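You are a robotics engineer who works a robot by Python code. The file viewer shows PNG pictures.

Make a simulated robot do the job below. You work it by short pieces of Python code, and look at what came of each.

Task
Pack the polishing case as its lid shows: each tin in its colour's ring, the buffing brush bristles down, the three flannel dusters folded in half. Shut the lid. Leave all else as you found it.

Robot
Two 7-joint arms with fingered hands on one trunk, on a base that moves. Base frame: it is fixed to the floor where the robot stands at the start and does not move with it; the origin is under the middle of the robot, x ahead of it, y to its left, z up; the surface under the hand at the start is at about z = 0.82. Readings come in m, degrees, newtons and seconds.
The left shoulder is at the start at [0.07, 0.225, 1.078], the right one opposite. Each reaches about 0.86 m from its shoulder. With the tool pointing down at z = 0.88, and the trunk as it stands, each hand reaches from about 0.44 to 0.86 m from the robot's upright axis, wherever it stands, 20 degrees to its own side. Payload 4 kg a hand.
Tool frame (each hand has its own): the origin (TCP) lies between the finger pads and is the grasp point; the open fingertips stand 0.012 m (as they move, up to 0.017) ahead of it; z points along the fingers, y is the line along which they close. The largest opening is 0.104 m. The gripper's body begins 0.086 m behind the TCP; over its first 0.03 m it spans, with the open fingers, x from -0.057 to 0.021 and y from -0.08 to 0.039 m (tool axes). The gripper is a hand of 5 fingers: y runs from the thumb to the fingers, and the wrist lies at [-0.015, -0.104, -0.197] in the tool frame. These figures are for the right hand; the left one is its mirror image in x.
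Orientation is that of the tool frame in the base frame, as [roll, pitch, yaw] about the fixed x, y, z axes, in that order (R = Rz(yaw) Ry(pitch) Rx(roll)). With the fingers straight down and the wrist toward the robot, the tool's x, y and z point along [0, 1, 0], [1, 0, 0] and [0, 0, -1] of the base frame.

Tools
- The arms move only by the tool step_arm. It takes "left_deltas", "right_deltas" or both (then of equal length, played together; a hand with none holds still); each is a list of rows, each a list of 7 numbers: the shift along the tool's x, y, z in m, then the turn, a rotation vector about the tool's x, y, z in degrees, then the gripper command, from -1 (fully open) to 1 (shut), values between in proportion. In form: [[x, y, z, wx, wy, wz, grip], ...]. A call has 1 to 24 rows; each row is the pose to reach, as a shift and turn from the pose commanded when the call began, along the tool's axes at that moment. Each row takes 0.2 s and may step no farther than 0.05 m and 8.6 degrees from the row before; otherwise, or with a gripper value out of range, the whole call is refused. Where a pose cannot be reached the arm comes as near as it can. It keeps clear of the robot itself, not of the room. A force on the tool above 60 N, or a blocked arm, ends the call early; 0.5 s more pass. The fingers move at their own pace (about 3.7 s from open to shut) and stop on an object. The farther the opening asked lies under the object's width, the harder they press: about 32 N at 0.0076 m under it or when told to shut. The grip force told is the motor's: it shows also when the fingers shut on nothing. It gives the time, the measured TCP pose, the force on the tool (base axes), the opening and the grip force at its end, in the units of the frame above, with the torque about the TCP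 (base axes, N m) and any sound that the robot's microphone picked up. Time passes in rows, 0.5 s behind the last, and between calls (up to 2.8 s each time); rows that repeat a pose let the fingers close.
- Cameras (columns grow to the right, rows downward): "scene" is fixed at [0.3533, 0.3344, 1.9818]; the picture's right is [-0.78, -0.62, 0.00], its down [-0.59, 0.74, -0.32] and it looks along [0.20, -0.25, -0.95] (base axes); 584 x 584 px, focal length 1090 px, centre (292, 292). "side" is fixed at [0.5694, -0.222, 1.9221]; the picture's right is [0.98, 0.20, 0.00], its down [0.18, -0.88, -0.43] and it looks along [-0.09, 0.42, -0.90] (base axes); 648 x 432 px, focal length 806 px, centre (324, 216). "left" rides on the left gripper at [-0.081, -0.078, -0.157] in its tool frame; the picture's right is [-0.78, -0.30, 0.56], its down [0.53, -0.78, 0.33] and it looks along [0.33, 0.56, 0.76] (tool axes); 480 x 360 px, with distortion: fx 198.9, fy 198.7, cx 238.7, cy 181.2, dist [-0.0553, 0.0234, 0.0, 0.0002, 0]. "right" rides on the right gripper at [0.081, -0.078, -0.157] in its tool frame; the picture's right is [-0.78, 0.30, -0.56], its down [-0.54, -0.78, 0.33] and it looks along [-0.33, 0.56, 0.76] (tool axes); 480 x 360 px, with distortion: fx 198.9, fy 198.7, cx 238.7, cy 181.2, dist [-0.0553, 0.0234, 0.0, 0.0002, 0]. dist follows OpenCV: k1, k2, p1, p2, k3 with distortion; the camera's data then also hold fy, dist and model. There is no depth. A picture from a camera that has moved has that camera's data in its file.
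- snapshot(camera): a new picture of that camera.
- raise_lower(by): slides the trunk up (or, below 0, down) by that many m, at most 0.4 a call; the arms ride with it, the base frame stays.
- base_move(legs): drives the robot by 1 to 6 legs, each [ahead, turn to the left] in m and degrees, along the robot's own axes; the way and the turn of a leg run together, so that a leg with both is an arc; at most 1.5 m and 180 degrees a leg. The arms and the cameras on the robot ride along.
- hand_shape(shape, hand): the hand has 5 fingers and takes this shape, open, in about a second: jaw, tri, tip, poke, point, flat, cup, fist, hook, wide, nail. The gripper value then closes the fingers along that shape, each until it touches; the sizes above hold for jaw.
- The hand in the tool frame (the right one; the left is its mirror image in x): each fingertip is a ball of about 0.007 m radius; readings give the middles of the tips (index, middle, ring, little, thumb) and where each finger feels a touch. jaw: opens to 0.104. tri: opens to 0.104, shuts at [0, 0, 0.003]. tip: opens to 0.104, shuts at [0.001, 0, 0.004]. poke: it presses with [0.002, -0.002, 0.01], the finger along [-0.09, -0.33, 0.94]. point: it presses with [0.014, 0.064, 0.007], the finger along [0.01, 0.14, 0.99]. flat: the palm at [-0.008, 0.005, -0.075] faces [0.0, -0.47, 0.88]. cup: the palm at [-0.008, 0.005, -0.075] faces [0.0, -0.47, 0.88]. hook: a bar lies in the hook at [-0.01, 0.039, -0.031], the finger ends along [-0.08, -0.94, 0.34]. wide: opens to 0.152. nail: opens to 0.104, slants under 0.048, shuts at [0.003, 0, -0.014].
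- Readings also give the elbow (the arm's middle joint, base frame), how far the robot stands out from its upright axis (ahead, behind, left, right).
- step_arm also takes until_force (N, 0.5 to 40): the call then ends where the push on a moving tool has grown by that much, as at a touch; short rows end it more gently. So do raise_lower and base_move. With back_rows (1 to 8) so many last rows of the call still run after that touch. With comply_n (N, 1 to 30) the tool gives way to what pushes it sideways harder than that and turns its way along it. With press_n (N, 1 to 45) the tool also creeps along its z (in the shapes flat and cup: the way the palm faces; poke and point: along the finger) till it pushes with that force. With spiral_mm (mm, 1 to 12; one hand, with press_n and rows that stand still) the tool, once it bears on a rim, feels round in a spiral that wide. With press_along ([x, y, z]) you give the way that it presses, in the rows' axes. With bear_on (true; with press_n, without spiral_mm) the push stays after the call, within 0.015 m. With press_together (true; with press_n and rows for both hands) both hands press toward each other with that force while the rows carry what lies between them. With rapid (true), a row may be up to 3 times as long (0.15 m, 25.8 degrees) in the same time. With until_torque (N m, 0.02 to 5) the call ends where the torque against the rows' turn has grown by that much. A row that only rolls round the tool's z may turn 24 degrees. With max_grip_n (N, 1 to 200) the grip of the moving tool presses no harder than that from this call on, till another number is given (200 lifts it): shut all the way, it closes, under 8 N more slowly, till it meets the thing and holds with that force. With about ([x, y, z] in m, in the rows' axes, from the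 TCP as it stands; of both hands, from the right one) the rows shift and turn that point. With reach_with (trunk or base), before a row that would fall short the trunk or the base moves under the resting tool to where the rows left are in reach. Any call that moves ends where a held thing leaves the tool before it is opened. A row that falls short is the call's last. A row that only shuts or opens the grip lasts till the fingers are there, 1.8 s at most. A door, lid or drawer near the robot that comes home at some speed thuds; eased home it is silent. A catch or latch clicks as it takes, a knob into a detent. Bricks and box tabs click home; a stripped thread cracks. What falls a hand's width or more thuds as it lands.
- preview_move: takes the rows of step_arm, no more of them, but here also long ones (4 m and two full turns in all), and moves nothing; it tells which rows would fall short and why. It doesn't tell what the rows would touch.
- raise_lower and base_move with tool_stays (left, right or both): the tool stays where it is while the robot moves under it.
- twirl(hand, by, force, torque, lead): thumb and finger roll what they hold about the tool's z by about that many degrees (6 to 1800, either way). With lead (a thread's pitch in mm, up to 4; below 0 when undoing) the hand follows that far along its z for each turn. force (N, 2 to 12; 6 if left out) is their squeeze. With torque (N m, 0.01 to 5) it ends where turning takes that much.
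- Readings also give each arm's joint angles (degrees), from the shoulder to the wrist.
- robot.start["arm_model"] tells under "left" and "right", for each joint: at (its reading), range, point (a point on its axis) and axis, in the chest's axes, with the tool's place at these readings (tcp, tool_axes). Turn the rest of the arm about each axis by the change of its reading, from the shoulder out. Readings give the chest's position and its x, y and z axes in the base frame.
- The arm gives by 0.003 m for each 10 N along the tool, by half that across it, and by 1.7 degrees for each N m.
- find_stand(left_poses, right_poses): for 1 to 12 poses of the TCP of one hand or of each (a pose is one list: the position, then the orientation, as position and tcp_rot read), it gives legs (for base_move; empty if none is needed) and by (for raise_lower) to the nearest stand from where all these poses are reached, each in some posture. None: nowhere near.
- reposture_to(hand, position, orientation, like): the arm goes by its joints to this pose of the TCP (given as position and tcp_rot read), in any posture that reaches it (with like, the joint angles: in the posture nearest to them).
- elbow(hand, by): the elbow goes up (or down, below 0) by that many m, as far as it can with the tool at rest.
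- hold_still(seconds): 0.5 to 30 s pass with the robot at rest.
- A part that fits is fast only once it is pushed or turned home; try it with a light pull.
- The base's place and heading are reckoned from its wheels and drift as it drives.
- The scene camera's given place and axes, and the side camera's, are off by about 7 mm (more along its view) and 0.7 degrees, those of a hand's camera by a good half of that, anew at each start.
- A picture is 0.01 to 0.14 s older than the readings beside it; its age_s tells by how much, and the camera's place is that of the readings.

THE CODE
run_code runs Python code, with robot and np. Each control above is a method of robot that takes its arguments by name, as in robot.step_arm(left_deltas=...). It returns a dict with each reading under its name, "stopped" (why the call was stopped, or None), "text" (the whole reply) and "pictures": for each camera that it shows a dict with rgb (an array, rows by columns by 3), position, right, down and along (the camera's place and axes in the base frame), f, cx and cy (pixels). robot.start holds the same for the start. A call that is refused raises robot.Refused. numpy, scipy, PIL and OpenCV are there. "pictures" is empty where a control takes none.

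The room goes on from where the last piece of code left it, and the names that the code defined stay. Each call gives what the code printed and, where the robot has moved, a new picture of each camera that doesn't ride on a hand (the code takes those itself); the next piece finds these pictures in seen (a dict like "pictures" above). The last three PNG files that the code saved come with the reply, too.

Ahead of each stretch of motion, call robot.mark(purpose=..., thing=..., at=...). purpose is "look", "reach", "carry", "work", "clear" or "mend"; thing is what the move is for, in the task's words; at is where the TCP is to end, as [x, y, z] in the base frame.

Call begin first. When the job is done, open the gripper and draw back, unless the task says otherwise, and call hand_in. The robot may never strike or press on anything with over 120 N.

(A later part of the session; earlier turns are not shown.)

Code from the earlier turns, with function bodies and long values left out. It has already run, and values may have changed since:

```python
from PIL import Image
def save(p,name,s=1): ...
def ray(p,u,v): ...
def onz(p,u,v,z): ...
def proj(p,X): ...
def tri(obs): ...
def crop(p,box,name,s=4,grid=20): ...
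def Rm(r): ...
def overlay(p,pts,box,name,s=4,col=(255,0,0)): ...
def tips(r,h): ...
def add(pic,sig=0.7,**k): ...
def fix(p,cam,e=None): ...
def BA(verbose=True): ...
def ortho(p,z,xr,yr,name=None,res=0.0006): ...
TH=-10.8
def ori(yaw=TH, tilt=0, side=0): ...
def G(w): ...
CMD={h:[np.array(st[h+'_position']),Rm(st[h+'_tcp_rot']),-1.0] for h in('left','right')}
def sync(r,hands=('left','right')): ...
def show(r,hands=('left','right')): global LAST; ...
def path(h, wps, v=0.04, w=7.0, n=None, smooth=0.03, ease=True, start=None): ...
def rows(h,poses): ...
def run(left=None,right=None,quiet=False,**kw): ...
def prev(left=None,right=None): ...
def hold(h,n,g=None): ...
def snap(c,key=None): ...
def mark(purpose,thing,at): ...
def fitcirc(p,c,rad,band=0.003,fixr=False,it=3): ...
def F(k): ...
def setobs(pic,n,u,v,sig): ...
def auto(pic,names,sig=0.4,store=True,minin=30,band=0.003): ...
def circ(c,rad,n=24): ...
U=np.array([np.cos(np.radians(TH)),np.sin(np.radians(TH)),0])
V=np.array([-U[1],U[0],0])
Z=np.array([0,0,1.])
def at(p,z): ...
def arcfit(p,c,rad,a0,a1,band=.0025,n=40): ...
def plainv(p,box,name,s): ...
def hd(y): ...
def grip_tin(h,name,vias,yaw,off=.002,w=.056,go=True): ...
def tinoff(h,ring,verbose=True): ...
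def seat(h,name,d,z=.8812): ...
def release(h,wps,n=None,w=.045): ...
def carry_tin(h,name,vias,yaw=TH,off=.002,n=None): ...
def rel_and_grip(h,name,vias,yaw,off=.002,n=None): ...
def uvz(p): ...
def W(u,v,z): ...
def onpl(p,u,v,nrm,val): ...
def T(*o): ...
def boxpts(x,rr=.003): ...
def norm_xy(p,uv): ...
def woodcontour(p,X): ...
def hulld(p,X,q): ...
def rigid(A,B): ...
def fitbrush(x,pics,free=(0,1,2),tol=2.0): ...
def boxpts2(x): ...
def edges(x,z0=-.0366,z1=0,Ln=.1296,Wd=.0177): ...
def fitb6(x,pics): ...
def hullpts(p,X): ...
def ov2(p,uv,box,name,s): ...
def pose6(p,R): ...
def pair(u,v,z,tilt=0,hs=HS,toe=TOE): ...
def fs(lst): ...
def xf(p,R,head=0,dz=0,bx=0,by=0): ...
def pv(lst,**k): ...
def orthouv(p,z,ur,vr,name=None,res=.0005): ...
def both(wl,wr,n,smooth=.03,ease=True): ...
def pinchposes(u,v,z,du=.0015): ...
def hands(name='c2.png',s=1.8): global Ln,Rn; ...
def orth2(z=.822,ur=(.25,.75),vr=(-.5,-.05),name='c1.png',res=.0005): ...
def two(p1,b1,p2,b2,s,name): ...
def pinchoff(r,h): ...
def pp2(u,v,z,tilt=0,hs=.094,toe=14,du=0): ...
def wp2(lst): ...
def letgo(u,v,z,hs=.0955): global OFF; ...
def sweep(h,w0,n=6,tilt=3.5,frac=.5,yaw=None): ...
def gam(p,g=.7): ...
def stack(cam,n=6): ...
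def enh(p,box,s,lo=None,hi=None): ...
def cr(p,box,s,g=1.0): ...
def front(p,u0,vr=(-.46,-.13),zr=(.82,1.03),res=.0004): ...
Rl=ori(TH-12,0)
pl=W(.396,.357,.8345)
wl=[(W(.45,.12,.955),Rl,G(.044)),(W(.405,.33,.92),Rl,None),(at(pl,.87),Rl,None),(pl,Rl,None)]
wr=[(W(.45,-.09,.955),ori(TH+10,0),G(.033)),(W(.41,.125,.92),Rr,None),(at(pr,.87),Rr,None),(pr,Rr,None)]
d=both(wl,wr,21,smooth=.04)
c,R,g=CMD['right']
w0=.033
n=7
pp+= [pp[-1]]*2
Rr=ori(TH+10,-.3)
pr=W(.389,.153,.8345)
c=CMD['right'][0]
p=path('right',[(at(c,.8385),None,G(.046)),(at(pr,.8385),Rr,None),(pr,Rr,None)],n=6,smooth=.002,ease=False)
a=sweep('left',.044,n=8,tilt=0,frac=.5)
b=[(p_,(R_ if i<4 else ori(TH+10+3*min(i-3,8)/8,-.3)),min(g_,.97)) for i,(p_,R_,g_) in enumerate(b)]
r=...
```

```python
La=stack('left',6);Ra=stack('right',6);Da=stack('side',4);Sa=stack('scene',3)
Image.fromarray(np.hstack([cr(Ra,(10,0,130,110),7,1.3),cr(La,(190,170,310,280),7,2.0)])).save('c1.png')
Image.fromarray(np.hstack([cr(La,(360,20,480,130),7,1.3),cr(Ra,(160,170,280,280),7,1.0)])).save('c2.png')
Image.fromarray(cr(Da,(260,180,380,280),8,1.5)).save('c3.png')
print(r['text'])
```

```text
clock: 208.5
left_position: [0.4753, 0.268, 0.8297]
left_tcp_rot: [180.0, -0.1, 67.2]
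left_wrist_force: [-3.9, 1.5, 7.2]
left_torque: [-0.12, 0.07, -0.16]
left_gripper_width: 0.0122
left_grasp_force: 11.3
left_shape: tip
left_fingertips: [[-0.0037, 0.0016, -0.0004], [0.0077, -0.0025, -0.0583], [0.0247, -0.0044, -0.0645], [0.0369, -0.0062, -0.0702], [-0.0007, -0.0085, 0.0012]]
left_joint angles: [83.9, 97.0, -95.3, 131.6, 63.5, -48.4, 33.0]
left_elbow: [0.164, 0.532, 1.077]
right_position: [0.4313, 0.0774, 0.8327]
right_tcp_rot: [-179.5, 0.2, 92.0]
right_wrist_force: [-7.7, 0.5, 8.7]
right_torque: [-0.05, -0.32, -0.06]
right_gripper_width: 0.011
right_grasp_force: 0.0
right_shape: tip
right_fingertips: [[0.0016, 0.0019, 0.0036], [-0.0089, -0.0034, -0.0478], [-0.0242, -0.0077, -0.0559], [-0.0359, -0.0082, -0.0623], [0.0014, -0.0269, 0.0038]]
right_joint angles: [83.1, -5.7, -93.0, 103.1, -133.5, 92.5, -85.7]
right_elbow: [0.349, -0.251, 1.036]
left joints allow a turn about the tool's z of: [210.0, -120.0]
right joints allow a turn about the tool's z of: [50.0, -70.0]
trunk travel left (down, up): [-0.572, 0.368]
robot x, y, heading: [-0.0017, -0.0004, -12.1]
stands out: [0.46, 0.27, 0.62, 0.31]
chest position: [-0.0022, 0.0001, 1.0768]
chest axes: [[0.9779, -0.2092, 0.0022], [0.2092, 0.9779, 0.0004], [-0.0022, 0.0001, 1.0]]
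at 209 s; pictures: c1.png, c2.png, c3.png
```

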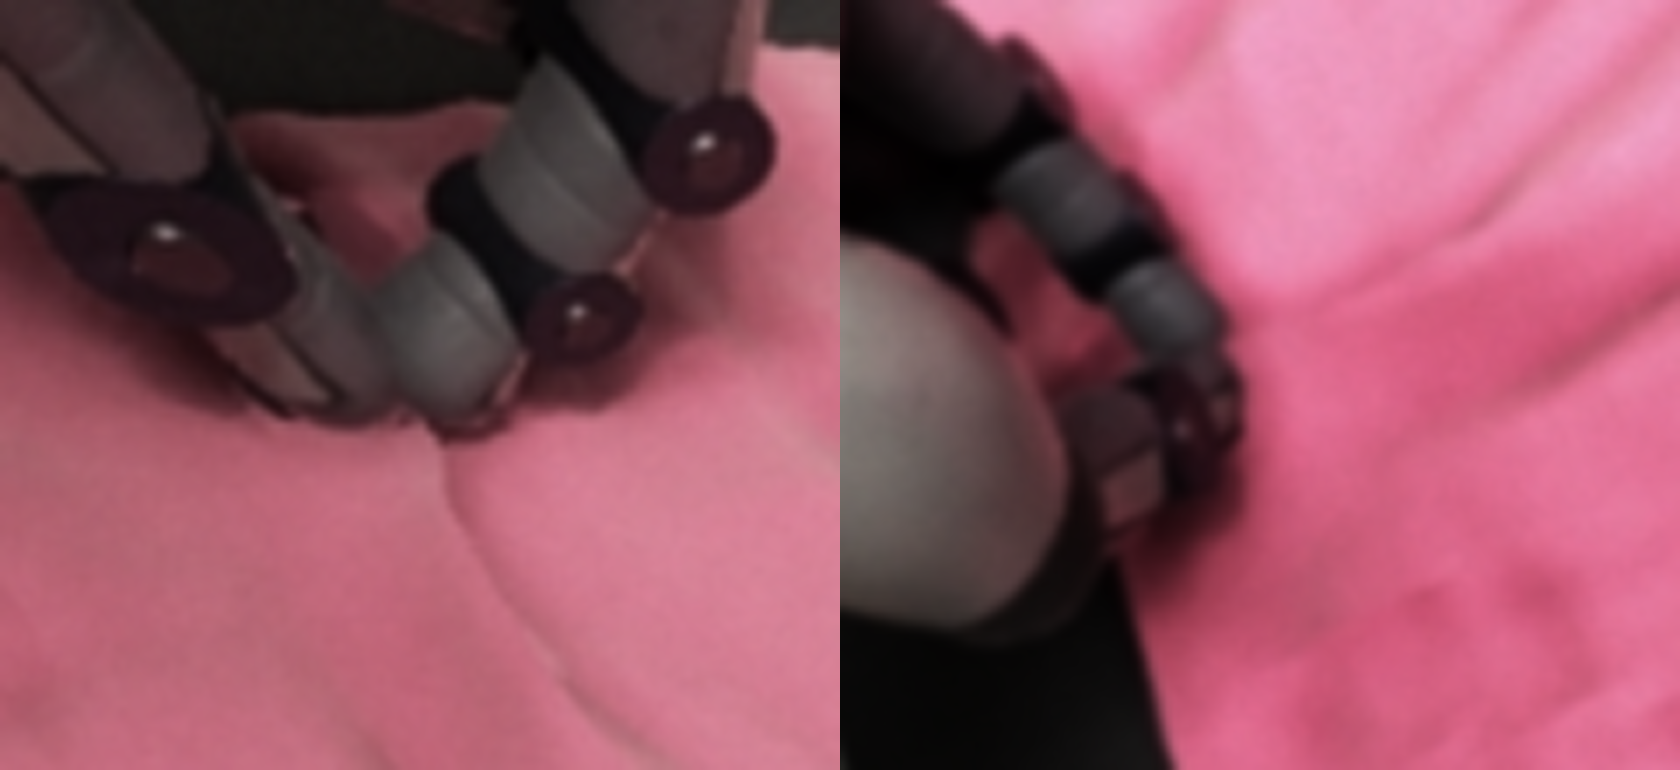

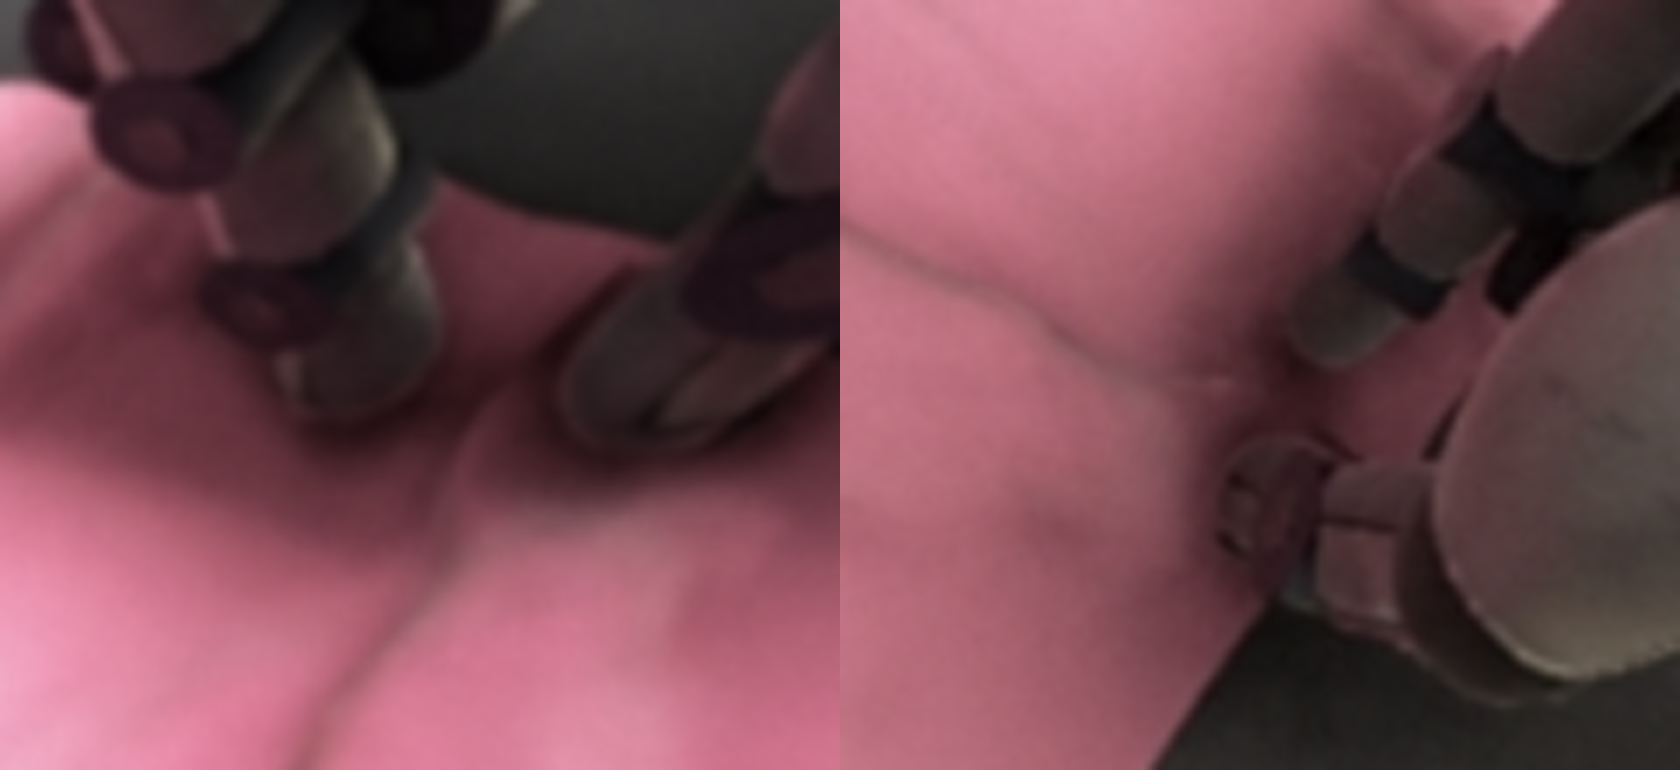

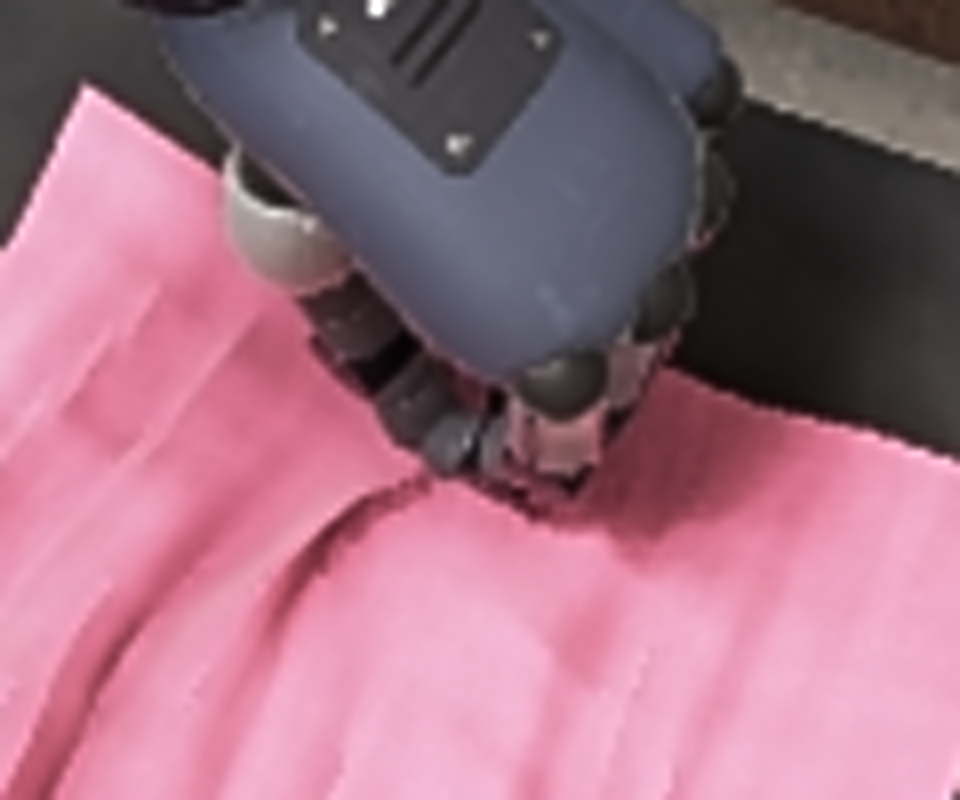

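```python
cl=CMD['left'][0].copy();cr_=CMD['right'][0].copy()
Rl1=ori(TH-11,4);Rr1=ori(TH+11,2.5)
a=path('left',[(at(cl,.839),None,G(.034)),(W(.402,.355,.839),Rl1,None),(W(.399,.356,.8335),Rl1,None)],n=6,smooth=.002,ease=False)
a+=path('left',[(W(.361,.359,.8335),None,None)],n=5,start=a[-1])
a+=path('left',[(W(.362,.359,.840),None,None),(W(.404,.356,.840),ori(TH-11,-2),None),(W(.406,.356,.8355),None,None)],n=5,smooth=.003,start=a[-1])
b=path('right',[(at(cr_,.834)-.001*U,Rr1,G(.034))],n=6,ease=False)
b+=path('right',[(W(.387,.153,.834),None,None)],n=5,start=b[-1])
b+=path('right',[(W(.388,.153,.8405),None,None),(W(.402,.155,.8405),ori(TH+8,-2),None),(W(.4035,.155,.836),None,None)],n=5,smooth=.003,start=b[-1])
mark('mend','pink flannel duster',a[-1][0])
r=run(left=a,right=b)
for h in('left','right'): print(h,uvz(r[h+'_position']),r[h+'_fingertips'][0],r[h+'_fingertips'][4])
hands();orth2(z=.823,ur=(.25,.58),vr=(.06,.46))
```

```text
off target {'right': array([ 0.003 , -0.0012, -0.0029])}
t 212.7 stopped None
left [0.4678, 0.2739, 0.8332] [-177.7, 0.3, 68.1] F [1.7, 1.1, 0.8] w 0.0338 gf 0.1 q [80.7, 98.1, -90.7, 132.1, 66.8, -50.7, 32.0] elb [0.158, 0.533, 1.081]
right [0.4284, 0.0754, 0.8331] [-178.5, 0.0, 87.5] F [-2.0, 0.6, 1.1] w 0.0362 gf 0.0 q [83.0, -6.7, -92.5, 102.7, -132.2, 95.7, -81.7] elb [0.349, -0.245, 1.036]
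  > right_touch: [[0.003, 0.0254, 0.0123], -, -, -, -]
left [0.4082 0.3567 0.8332] [0.0004, 0.0244, 0.0045] [-0.0005, -0.0254, 0.0024]
right [0.4067 0.1543 0.8331] [0.0003, 0.0242, 0.0038] [-0.0001, -0.0256, 0.0036]
at 213 s; pictures: scene, side, c2.png, c1.png
```

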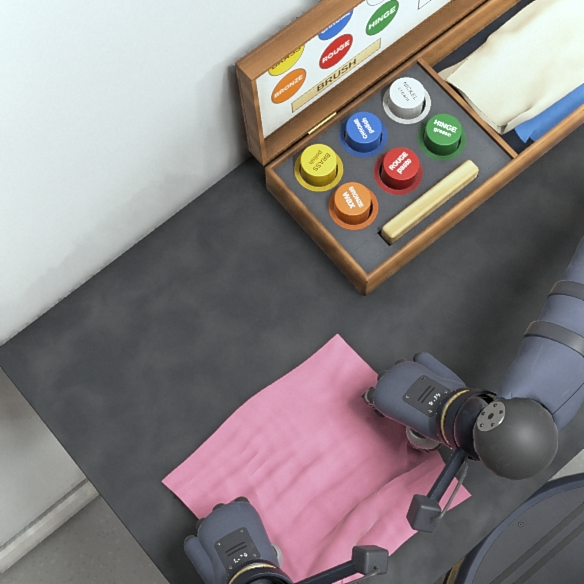

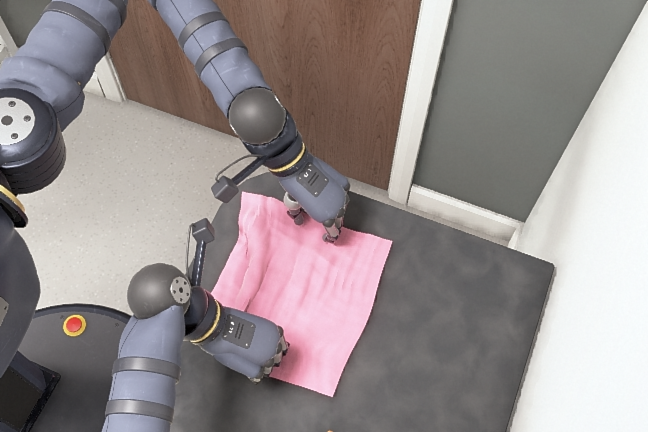

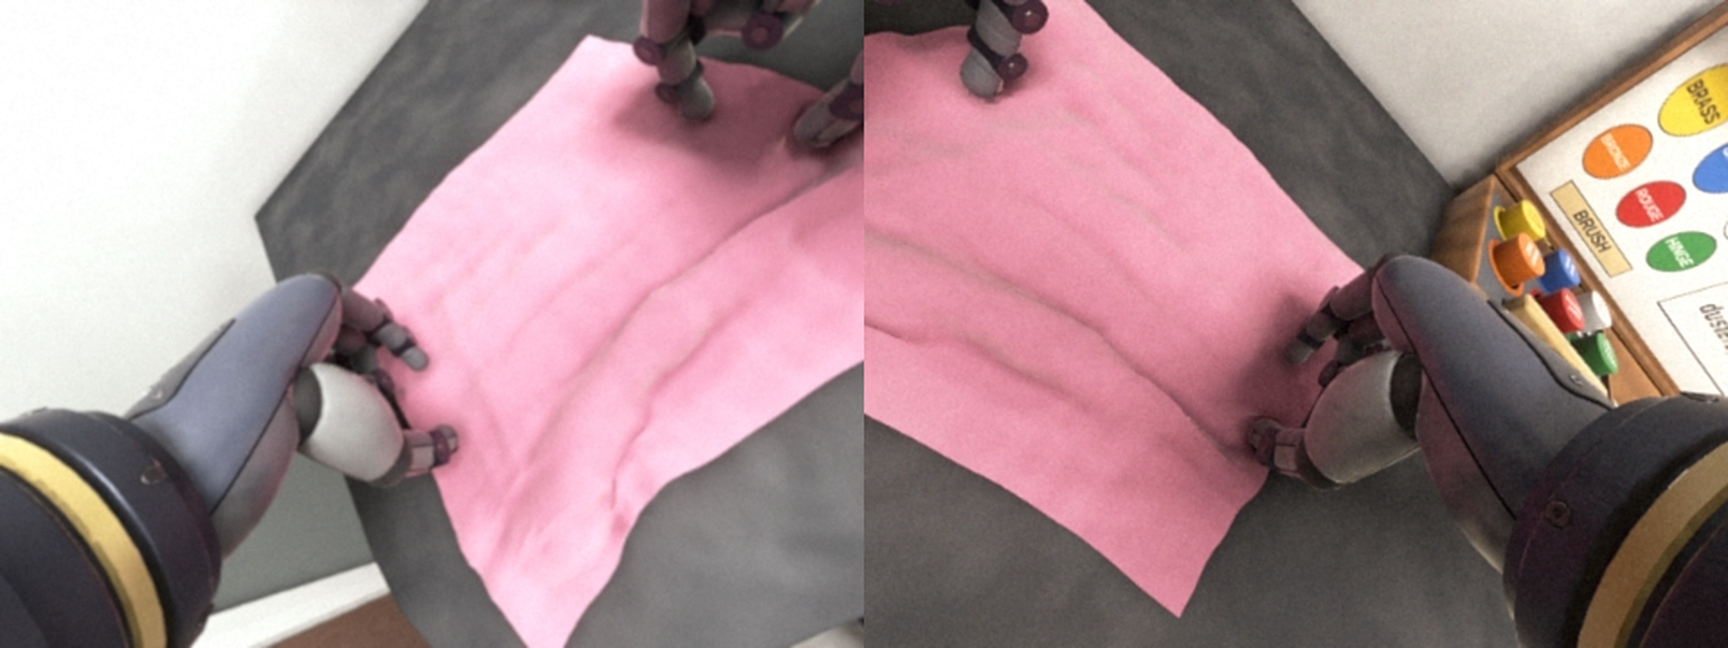

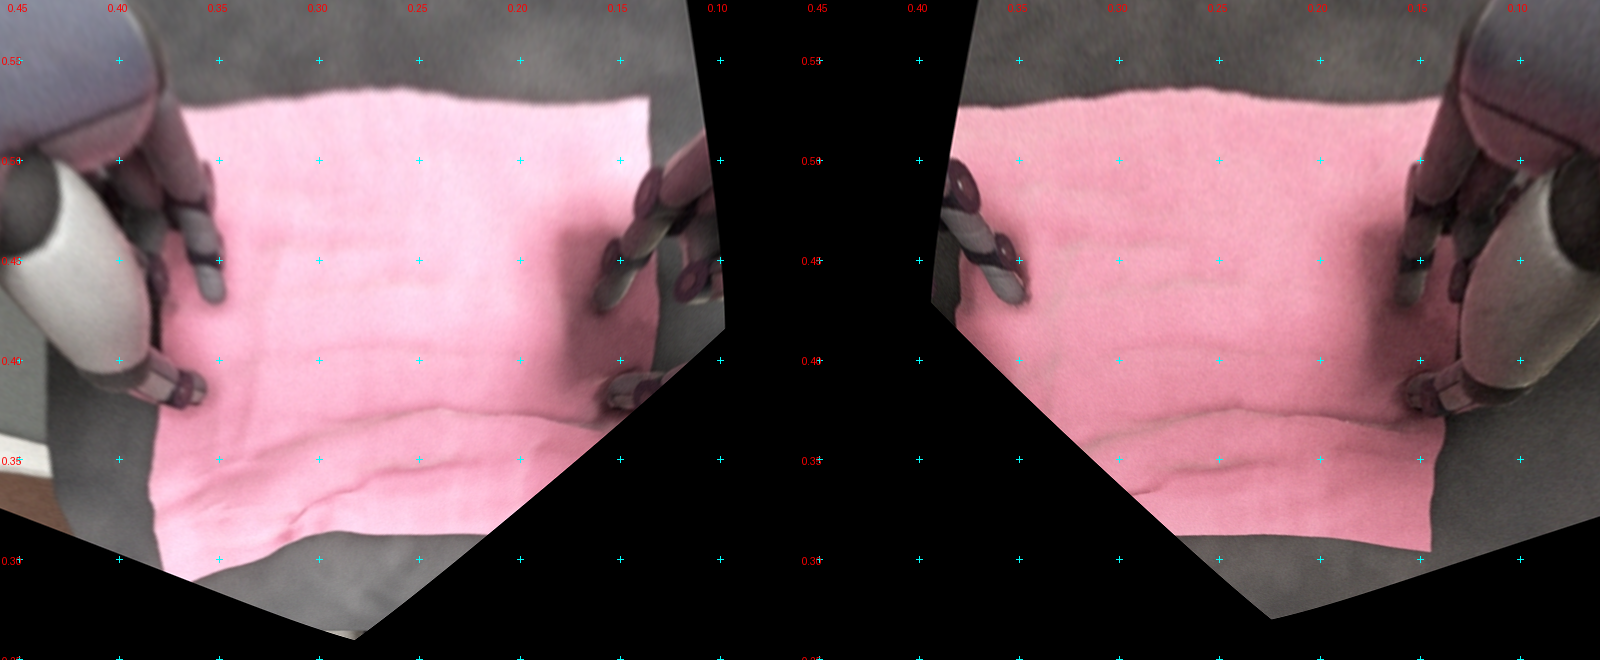

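```python
def pin(h,w0,gf,yaw0,yaw1,tilt,n=7,pre=4):
    c,R,g=CMD[h];c=c.copy()
    pp=[(c,ori(yaw0,tilt),g)]*pre
    for i in range(1,n+1): pp.append((c,ori(yaw0+(yaw1-yaw0)*i/n,tilt),min(G(w0*(1-i/n)),gf)))
    return pp+[pp[-1]]*2
a=pin('left',.034,1.0,TH-11,TH-13,-2);b=pin('right',.034,.975,TH+8,TH+13,-1.8)
mark('work','pink flannel duster',at(a[-1][0],.831))
r=run(left=a,right=b,press_n=7,max_grip_n=10)
for h in('left','right'): print(h,uvz(r[h+'_position']),r[h+'_fingertips'][0],r[h+'_fingertips'][4])
hands();orth2(z=.823,ur=(.25,.58),vr=(.06,.46))
La=stack('left',4);Ra=stack('right',4)
Image.fromarray(np.hstack([cr(Ra,(10,0,130,110),7,1.3),cr(La,(360,20,480,130),7,1.3)])).save('c3.png')
```

```text
t 215.8 stopped None
left [0.4678, 0.2727, 0.8317] [-178.4, -0.3, 66.4] F [2.2, -3.2, 4.6] w 0.0 gf 9.4 q [80.1, 98.2, -90.8, 132.0, 66.5, -49.4, 30.3] elb [0.158, 0.533, 1.081]
right [0.4273, 0.0748, 0.8317] [-178.3, 0.0, 92.1] F [-2.3, 0.5, 8.3] w 0.011 gf 10.6 q [83.3, -5.3, -93.0, 103.8, -132.2, 92.3, -85.5] elb [0.349, -0.254, 1.038]
left [0.4084 0.3555 0.8317] [-0.0012, 0.0049, 0.0042] [0.0002, -0.0052, 0.0031]
right [0.4057 0.1535 0.8317] [0.0022, 0.0091, 0.0018] [0.0005, -0.0064, 0.0011]
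at 216 s; pictures: scene, side, c2.png, c1.png, c3.png
```

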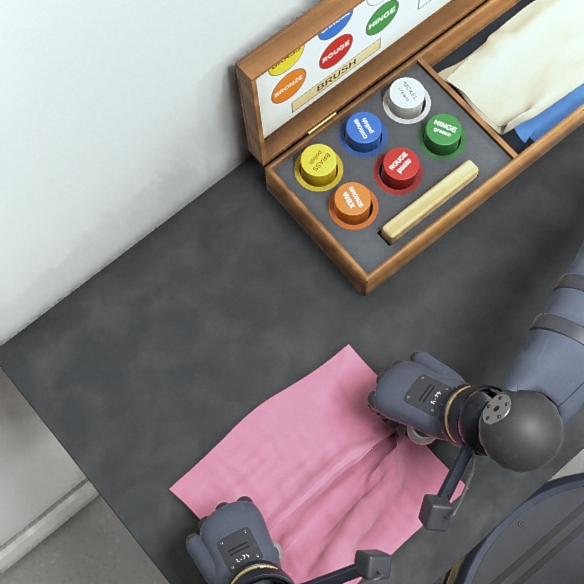

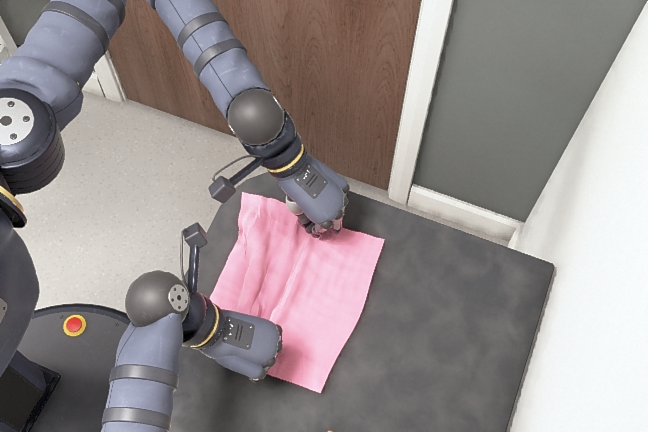

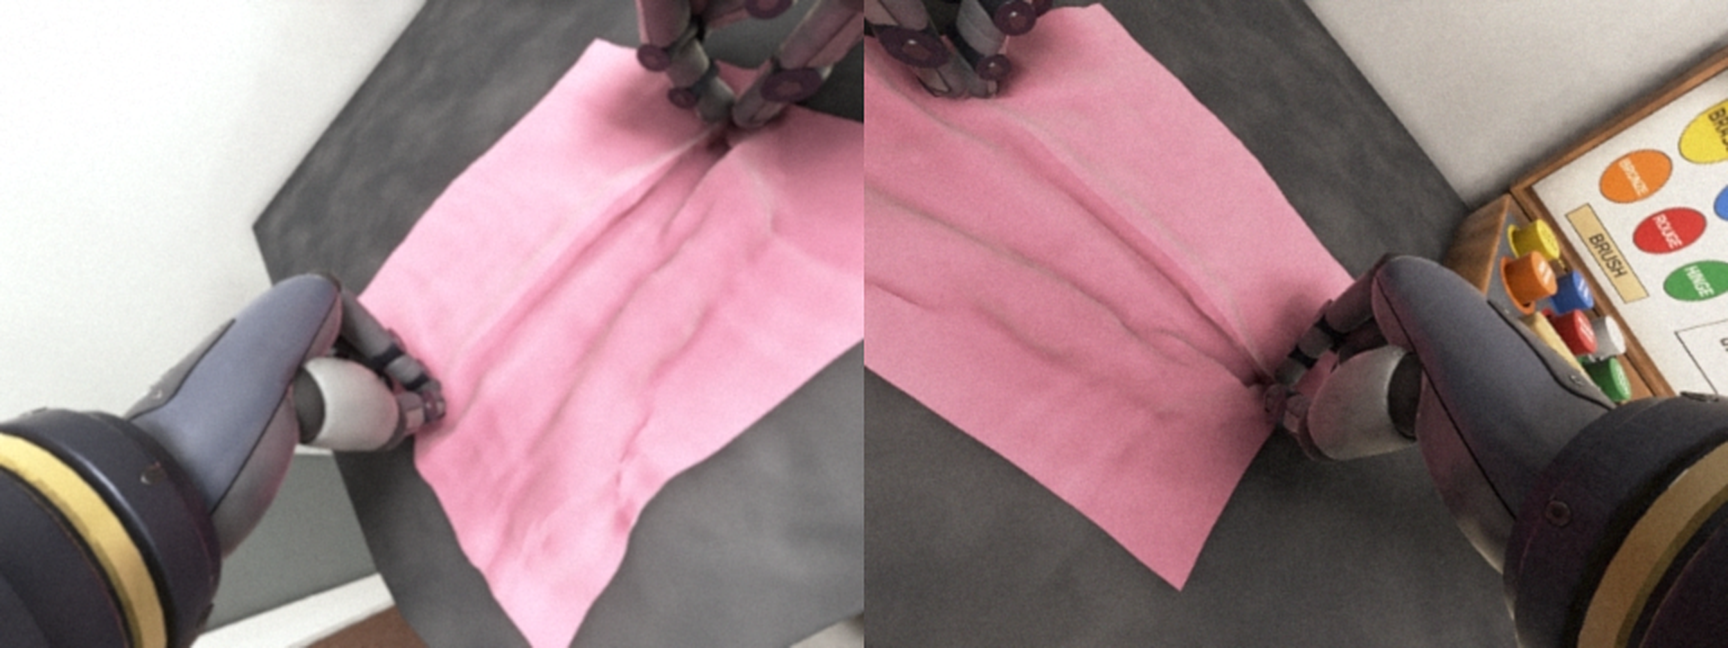

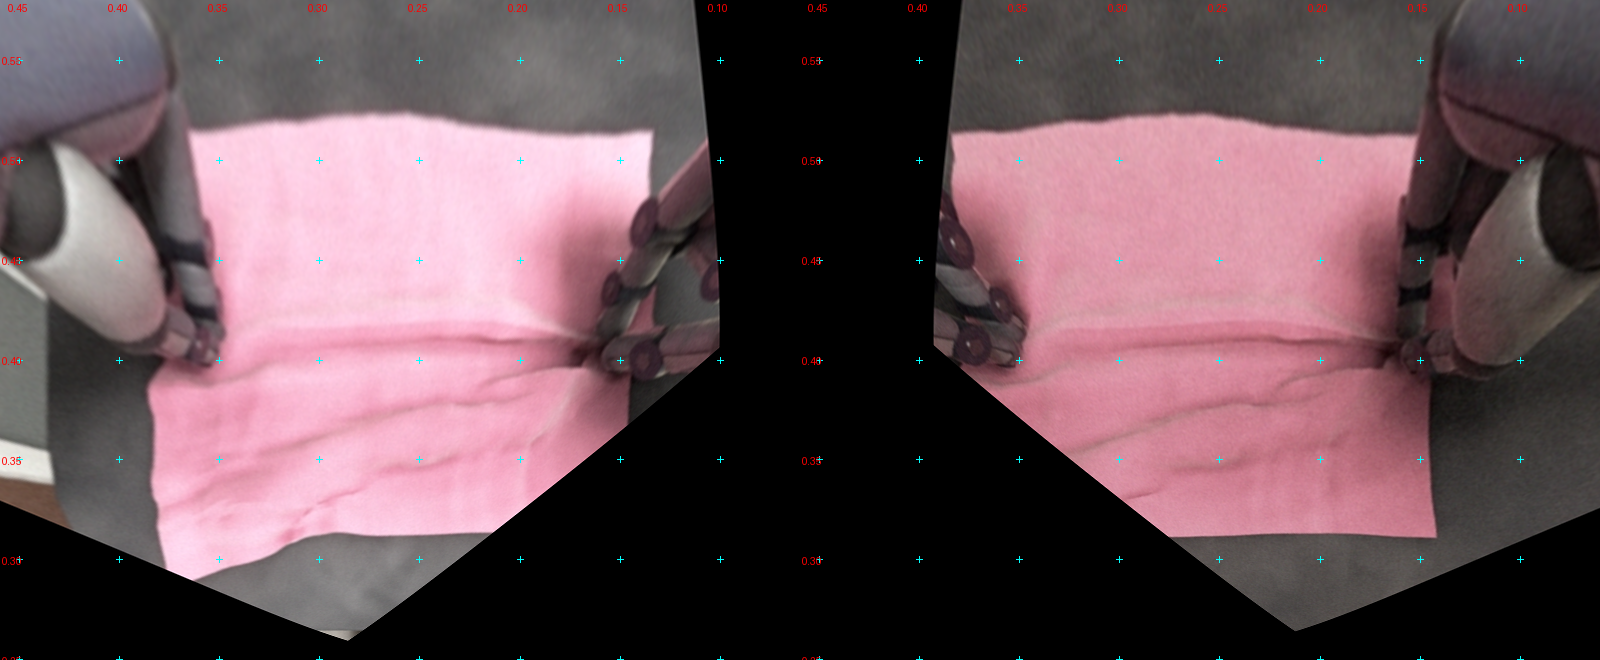

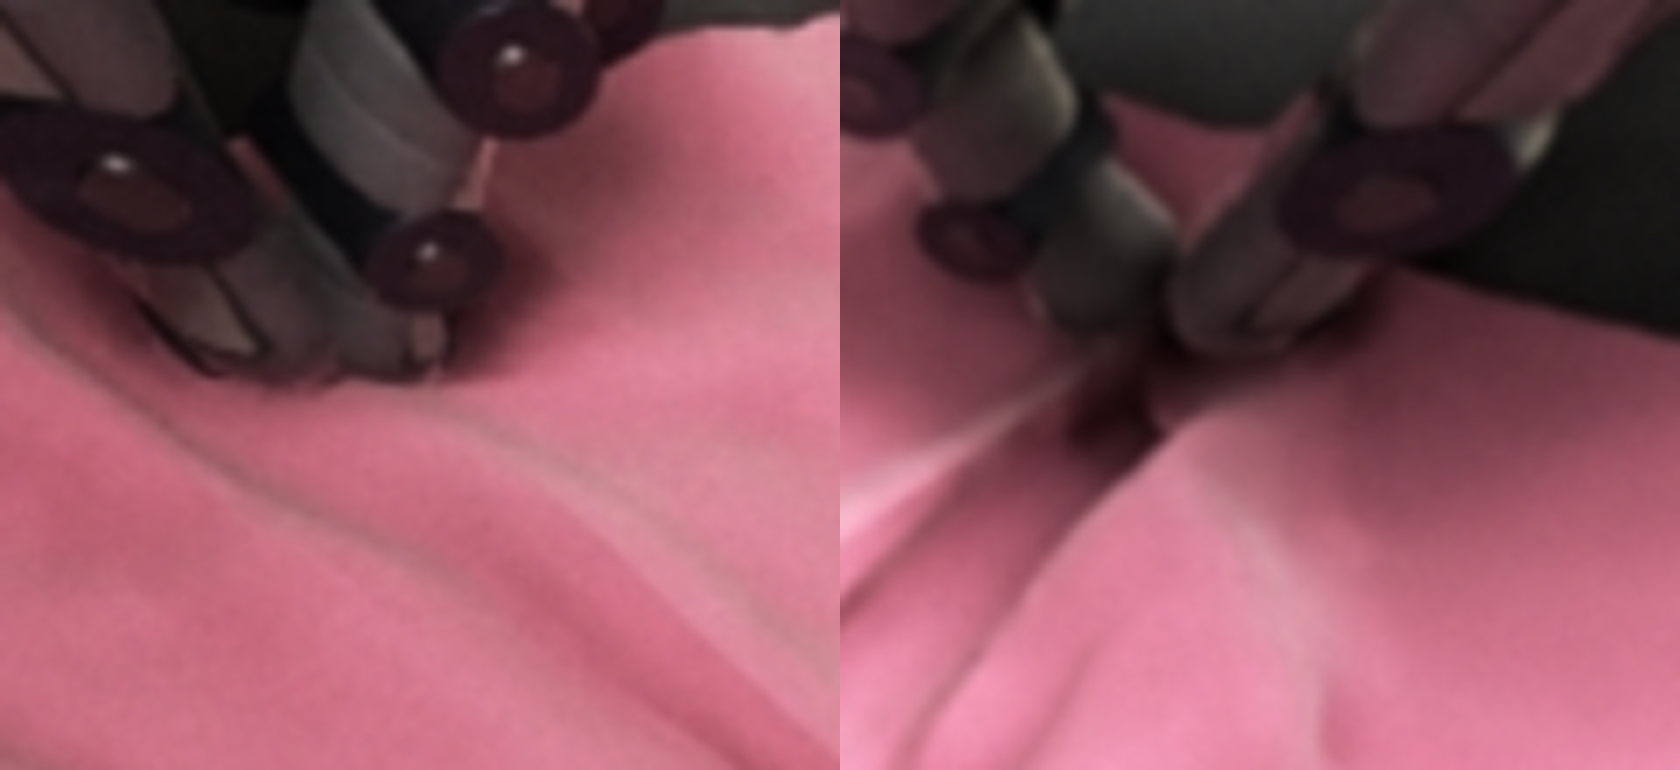

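```python
cl=CMD['left'][0].copy()
a=path('left',[(at(cl,.8385),None,G(.036)),(W(.4005,.356,.8395),ori(TH-11,-.7),None),(W(.400,.356,.837),None,None)],n=6,smooth=.002,ease=False)
mark('mend','pink flannel duster',a[-1][0])
r=run(left=a)
def lev(r,h):
    R=Rm(r[h+'_tcp_rot']);t=np.array(r[h+'_fingertips']);return ((R@t[4])[2]-(R@t[0])[2]),np.linalg.norm(t[0]-t[4])
print(uvz(r['left_position']),r['left_fingertips'][0],r['left_fingertips'][4],lev(r,'left'))
show(r,['right'])
hands();orth2(z=.823,ur=(.25,.58),vr=(.06,.46))
```

```text
t 217.6 stopped None
left [0.4589, 0.2756, 0.8354] [-179.0, 0.0, 67.8] F [0.8, 0.5, 2.1] w 0.0358 gf 0.0 q [79.9, 100.5, -90.6, 134.1, 65.6, -49.1, 32.0] elb [0.145, 0.535, 1.084]
[0.3991 0.3567 0.8354] [0.0001, 0.0255, 0.0041] [0.0002, -0.0257, 0.0033] (np.float64(0.0016934413657140254), np.float64(0.051206347262814984))
t 217.6 stopped None
right [0.4274, 0.0751, 0.8317] [-178.3, 0.0, 92.1] F [-2.4, 0.0, 8.1] w 0.0106 gf 9.7 q [83.3, -5.2, -92.9, 103.8, -132.2, 92.4, -85.5] elb [0.349, -0.254, 1.038]
at 218 s; pictures: scene, side, c2.png, c1.png
```

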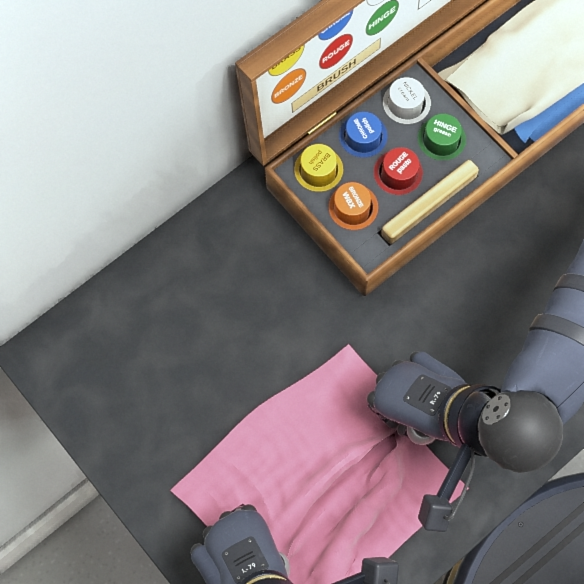

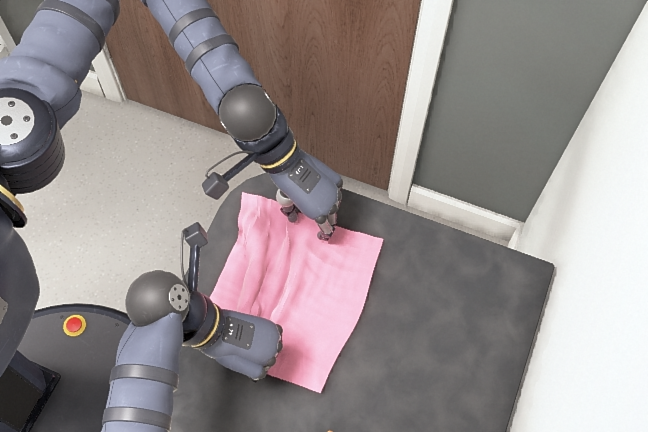

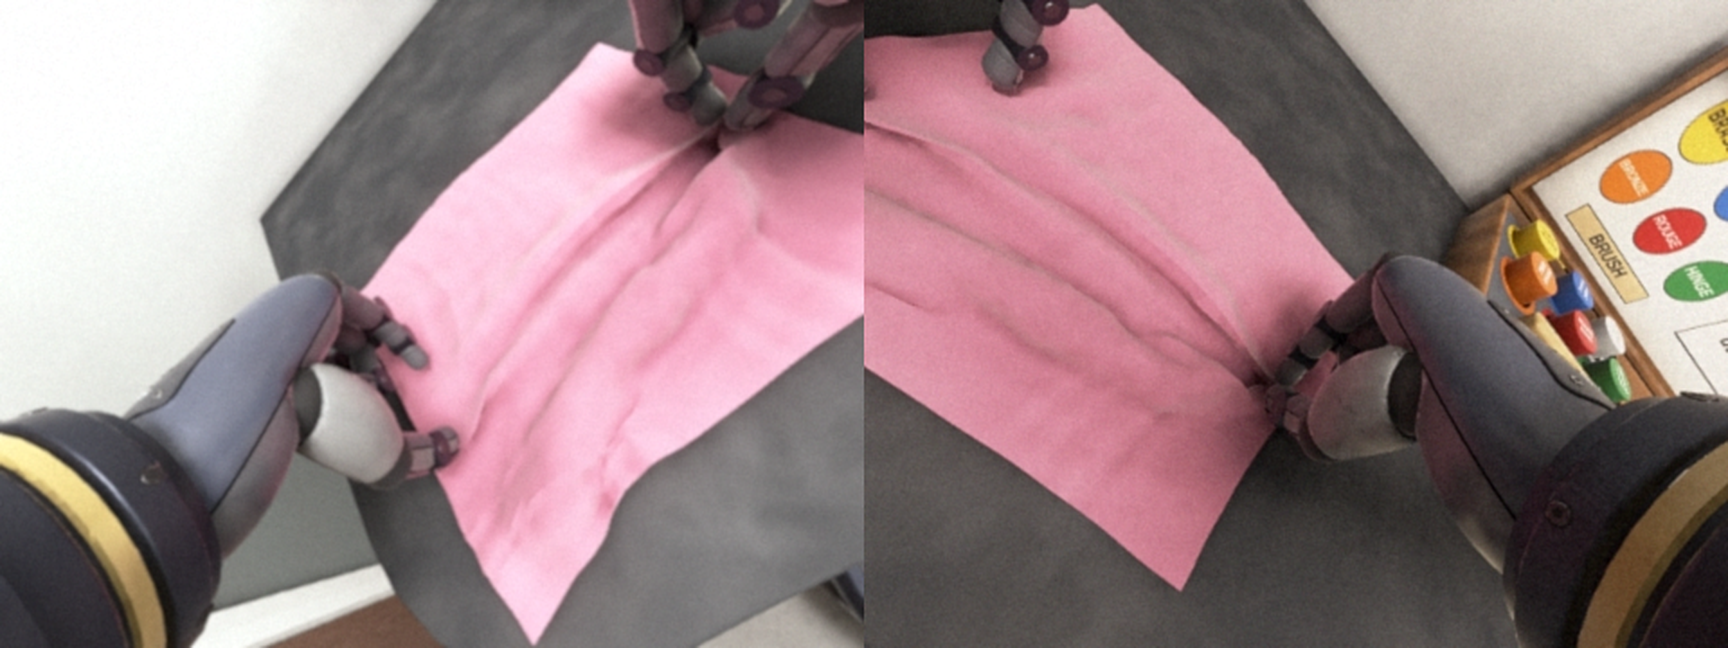

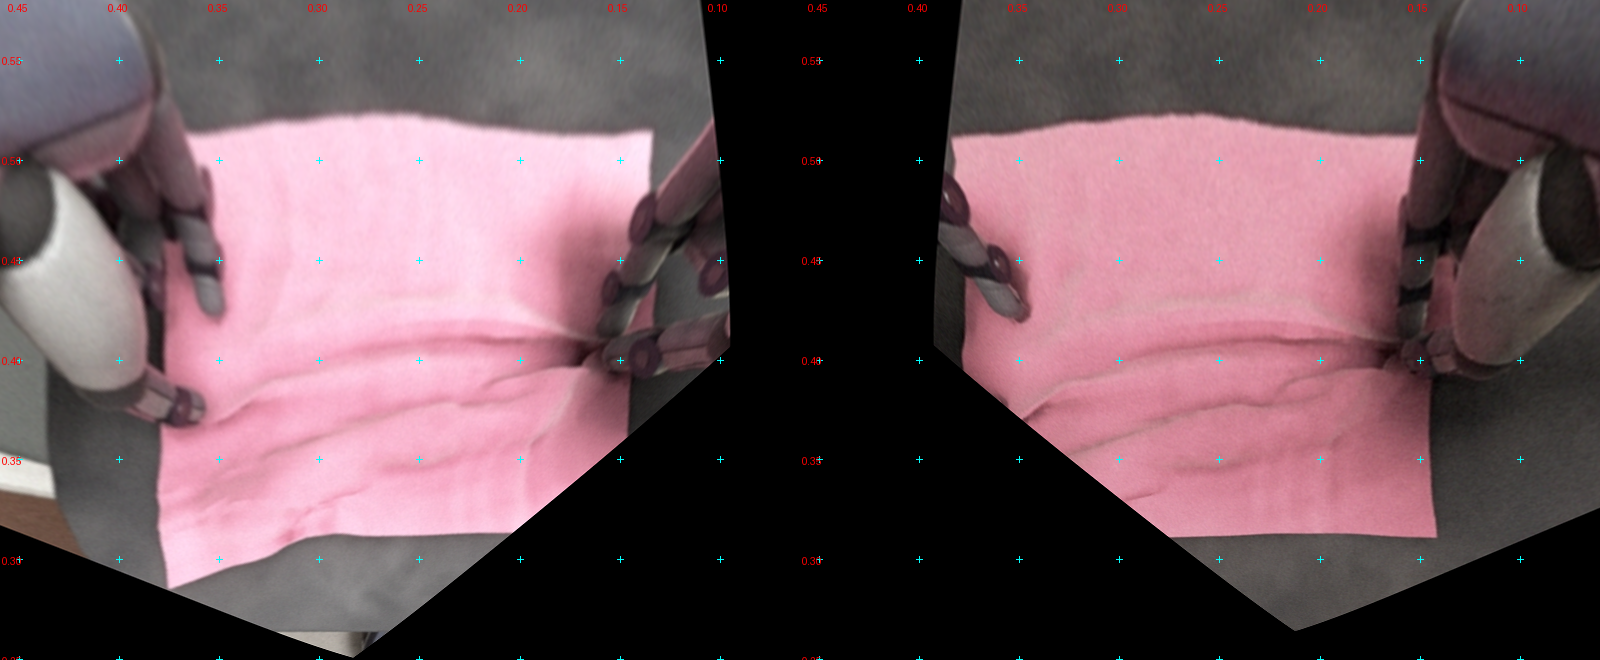

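```python
sync(r,['left']);CMD['left'][0]=CMD['left'][0]-.001*U-.001*V
a=pin('left',.036,1.0,TH-11.4,TH-13,-.9,n=7,pre=5)
mark('work','pink flannel duster',at(a[-1][0],.831))
r=run(left=a,press_n=9,max_grip_n=12)
for h in('left','right'): print(h,uvz(r[h+'_position']),r[h+'_fingertips'][0],r[h+'_fingertips'][4],lev(r,h))
hands();orth2(z=.823,ur=(.25,.58),vr=(.06,.46))
La=stack('left',4);Ra=stack('right',4)
Image.fromarray(np.hstack([cr(Ra,(10,0,130,110),7,1.3),cr(La,(190,170,310,280),7,2.0)])).save('c3.png')
```

```text
off target {'left': array([ 0.0027, -0.0006, -0.0052])}
t 220.9 stopped None
left [0.4604, 0.2742, 0.8302] [-179.8, 0.0, 66.7] F [3.7, -2.4, 10.5] w 0.0072 gf 11.9 q [78.9, 100.5, -91.3, 133.6, 64.8, -46.6, 31.1] elb [0.145, 0.535, 1.084]
left [0.4009 0.3556 0.8302] [-0.0021, 0.0067, 0.0023] [-0.0007, -0.0038, 0.0017] (np.float64(0.0006366481844545223), np.float64(0.01060990103629624))
right [0.4057 0.1535 0.8318] [0.0015, 0.0091, 0.0027] [0.0005, -0.0064, 0.0011] (np.float64(0.002059122559510232), np.float64(0.015614416415607726))
at 221 s; pictures: scene, side, c2.png, c1.png, c3.png
```

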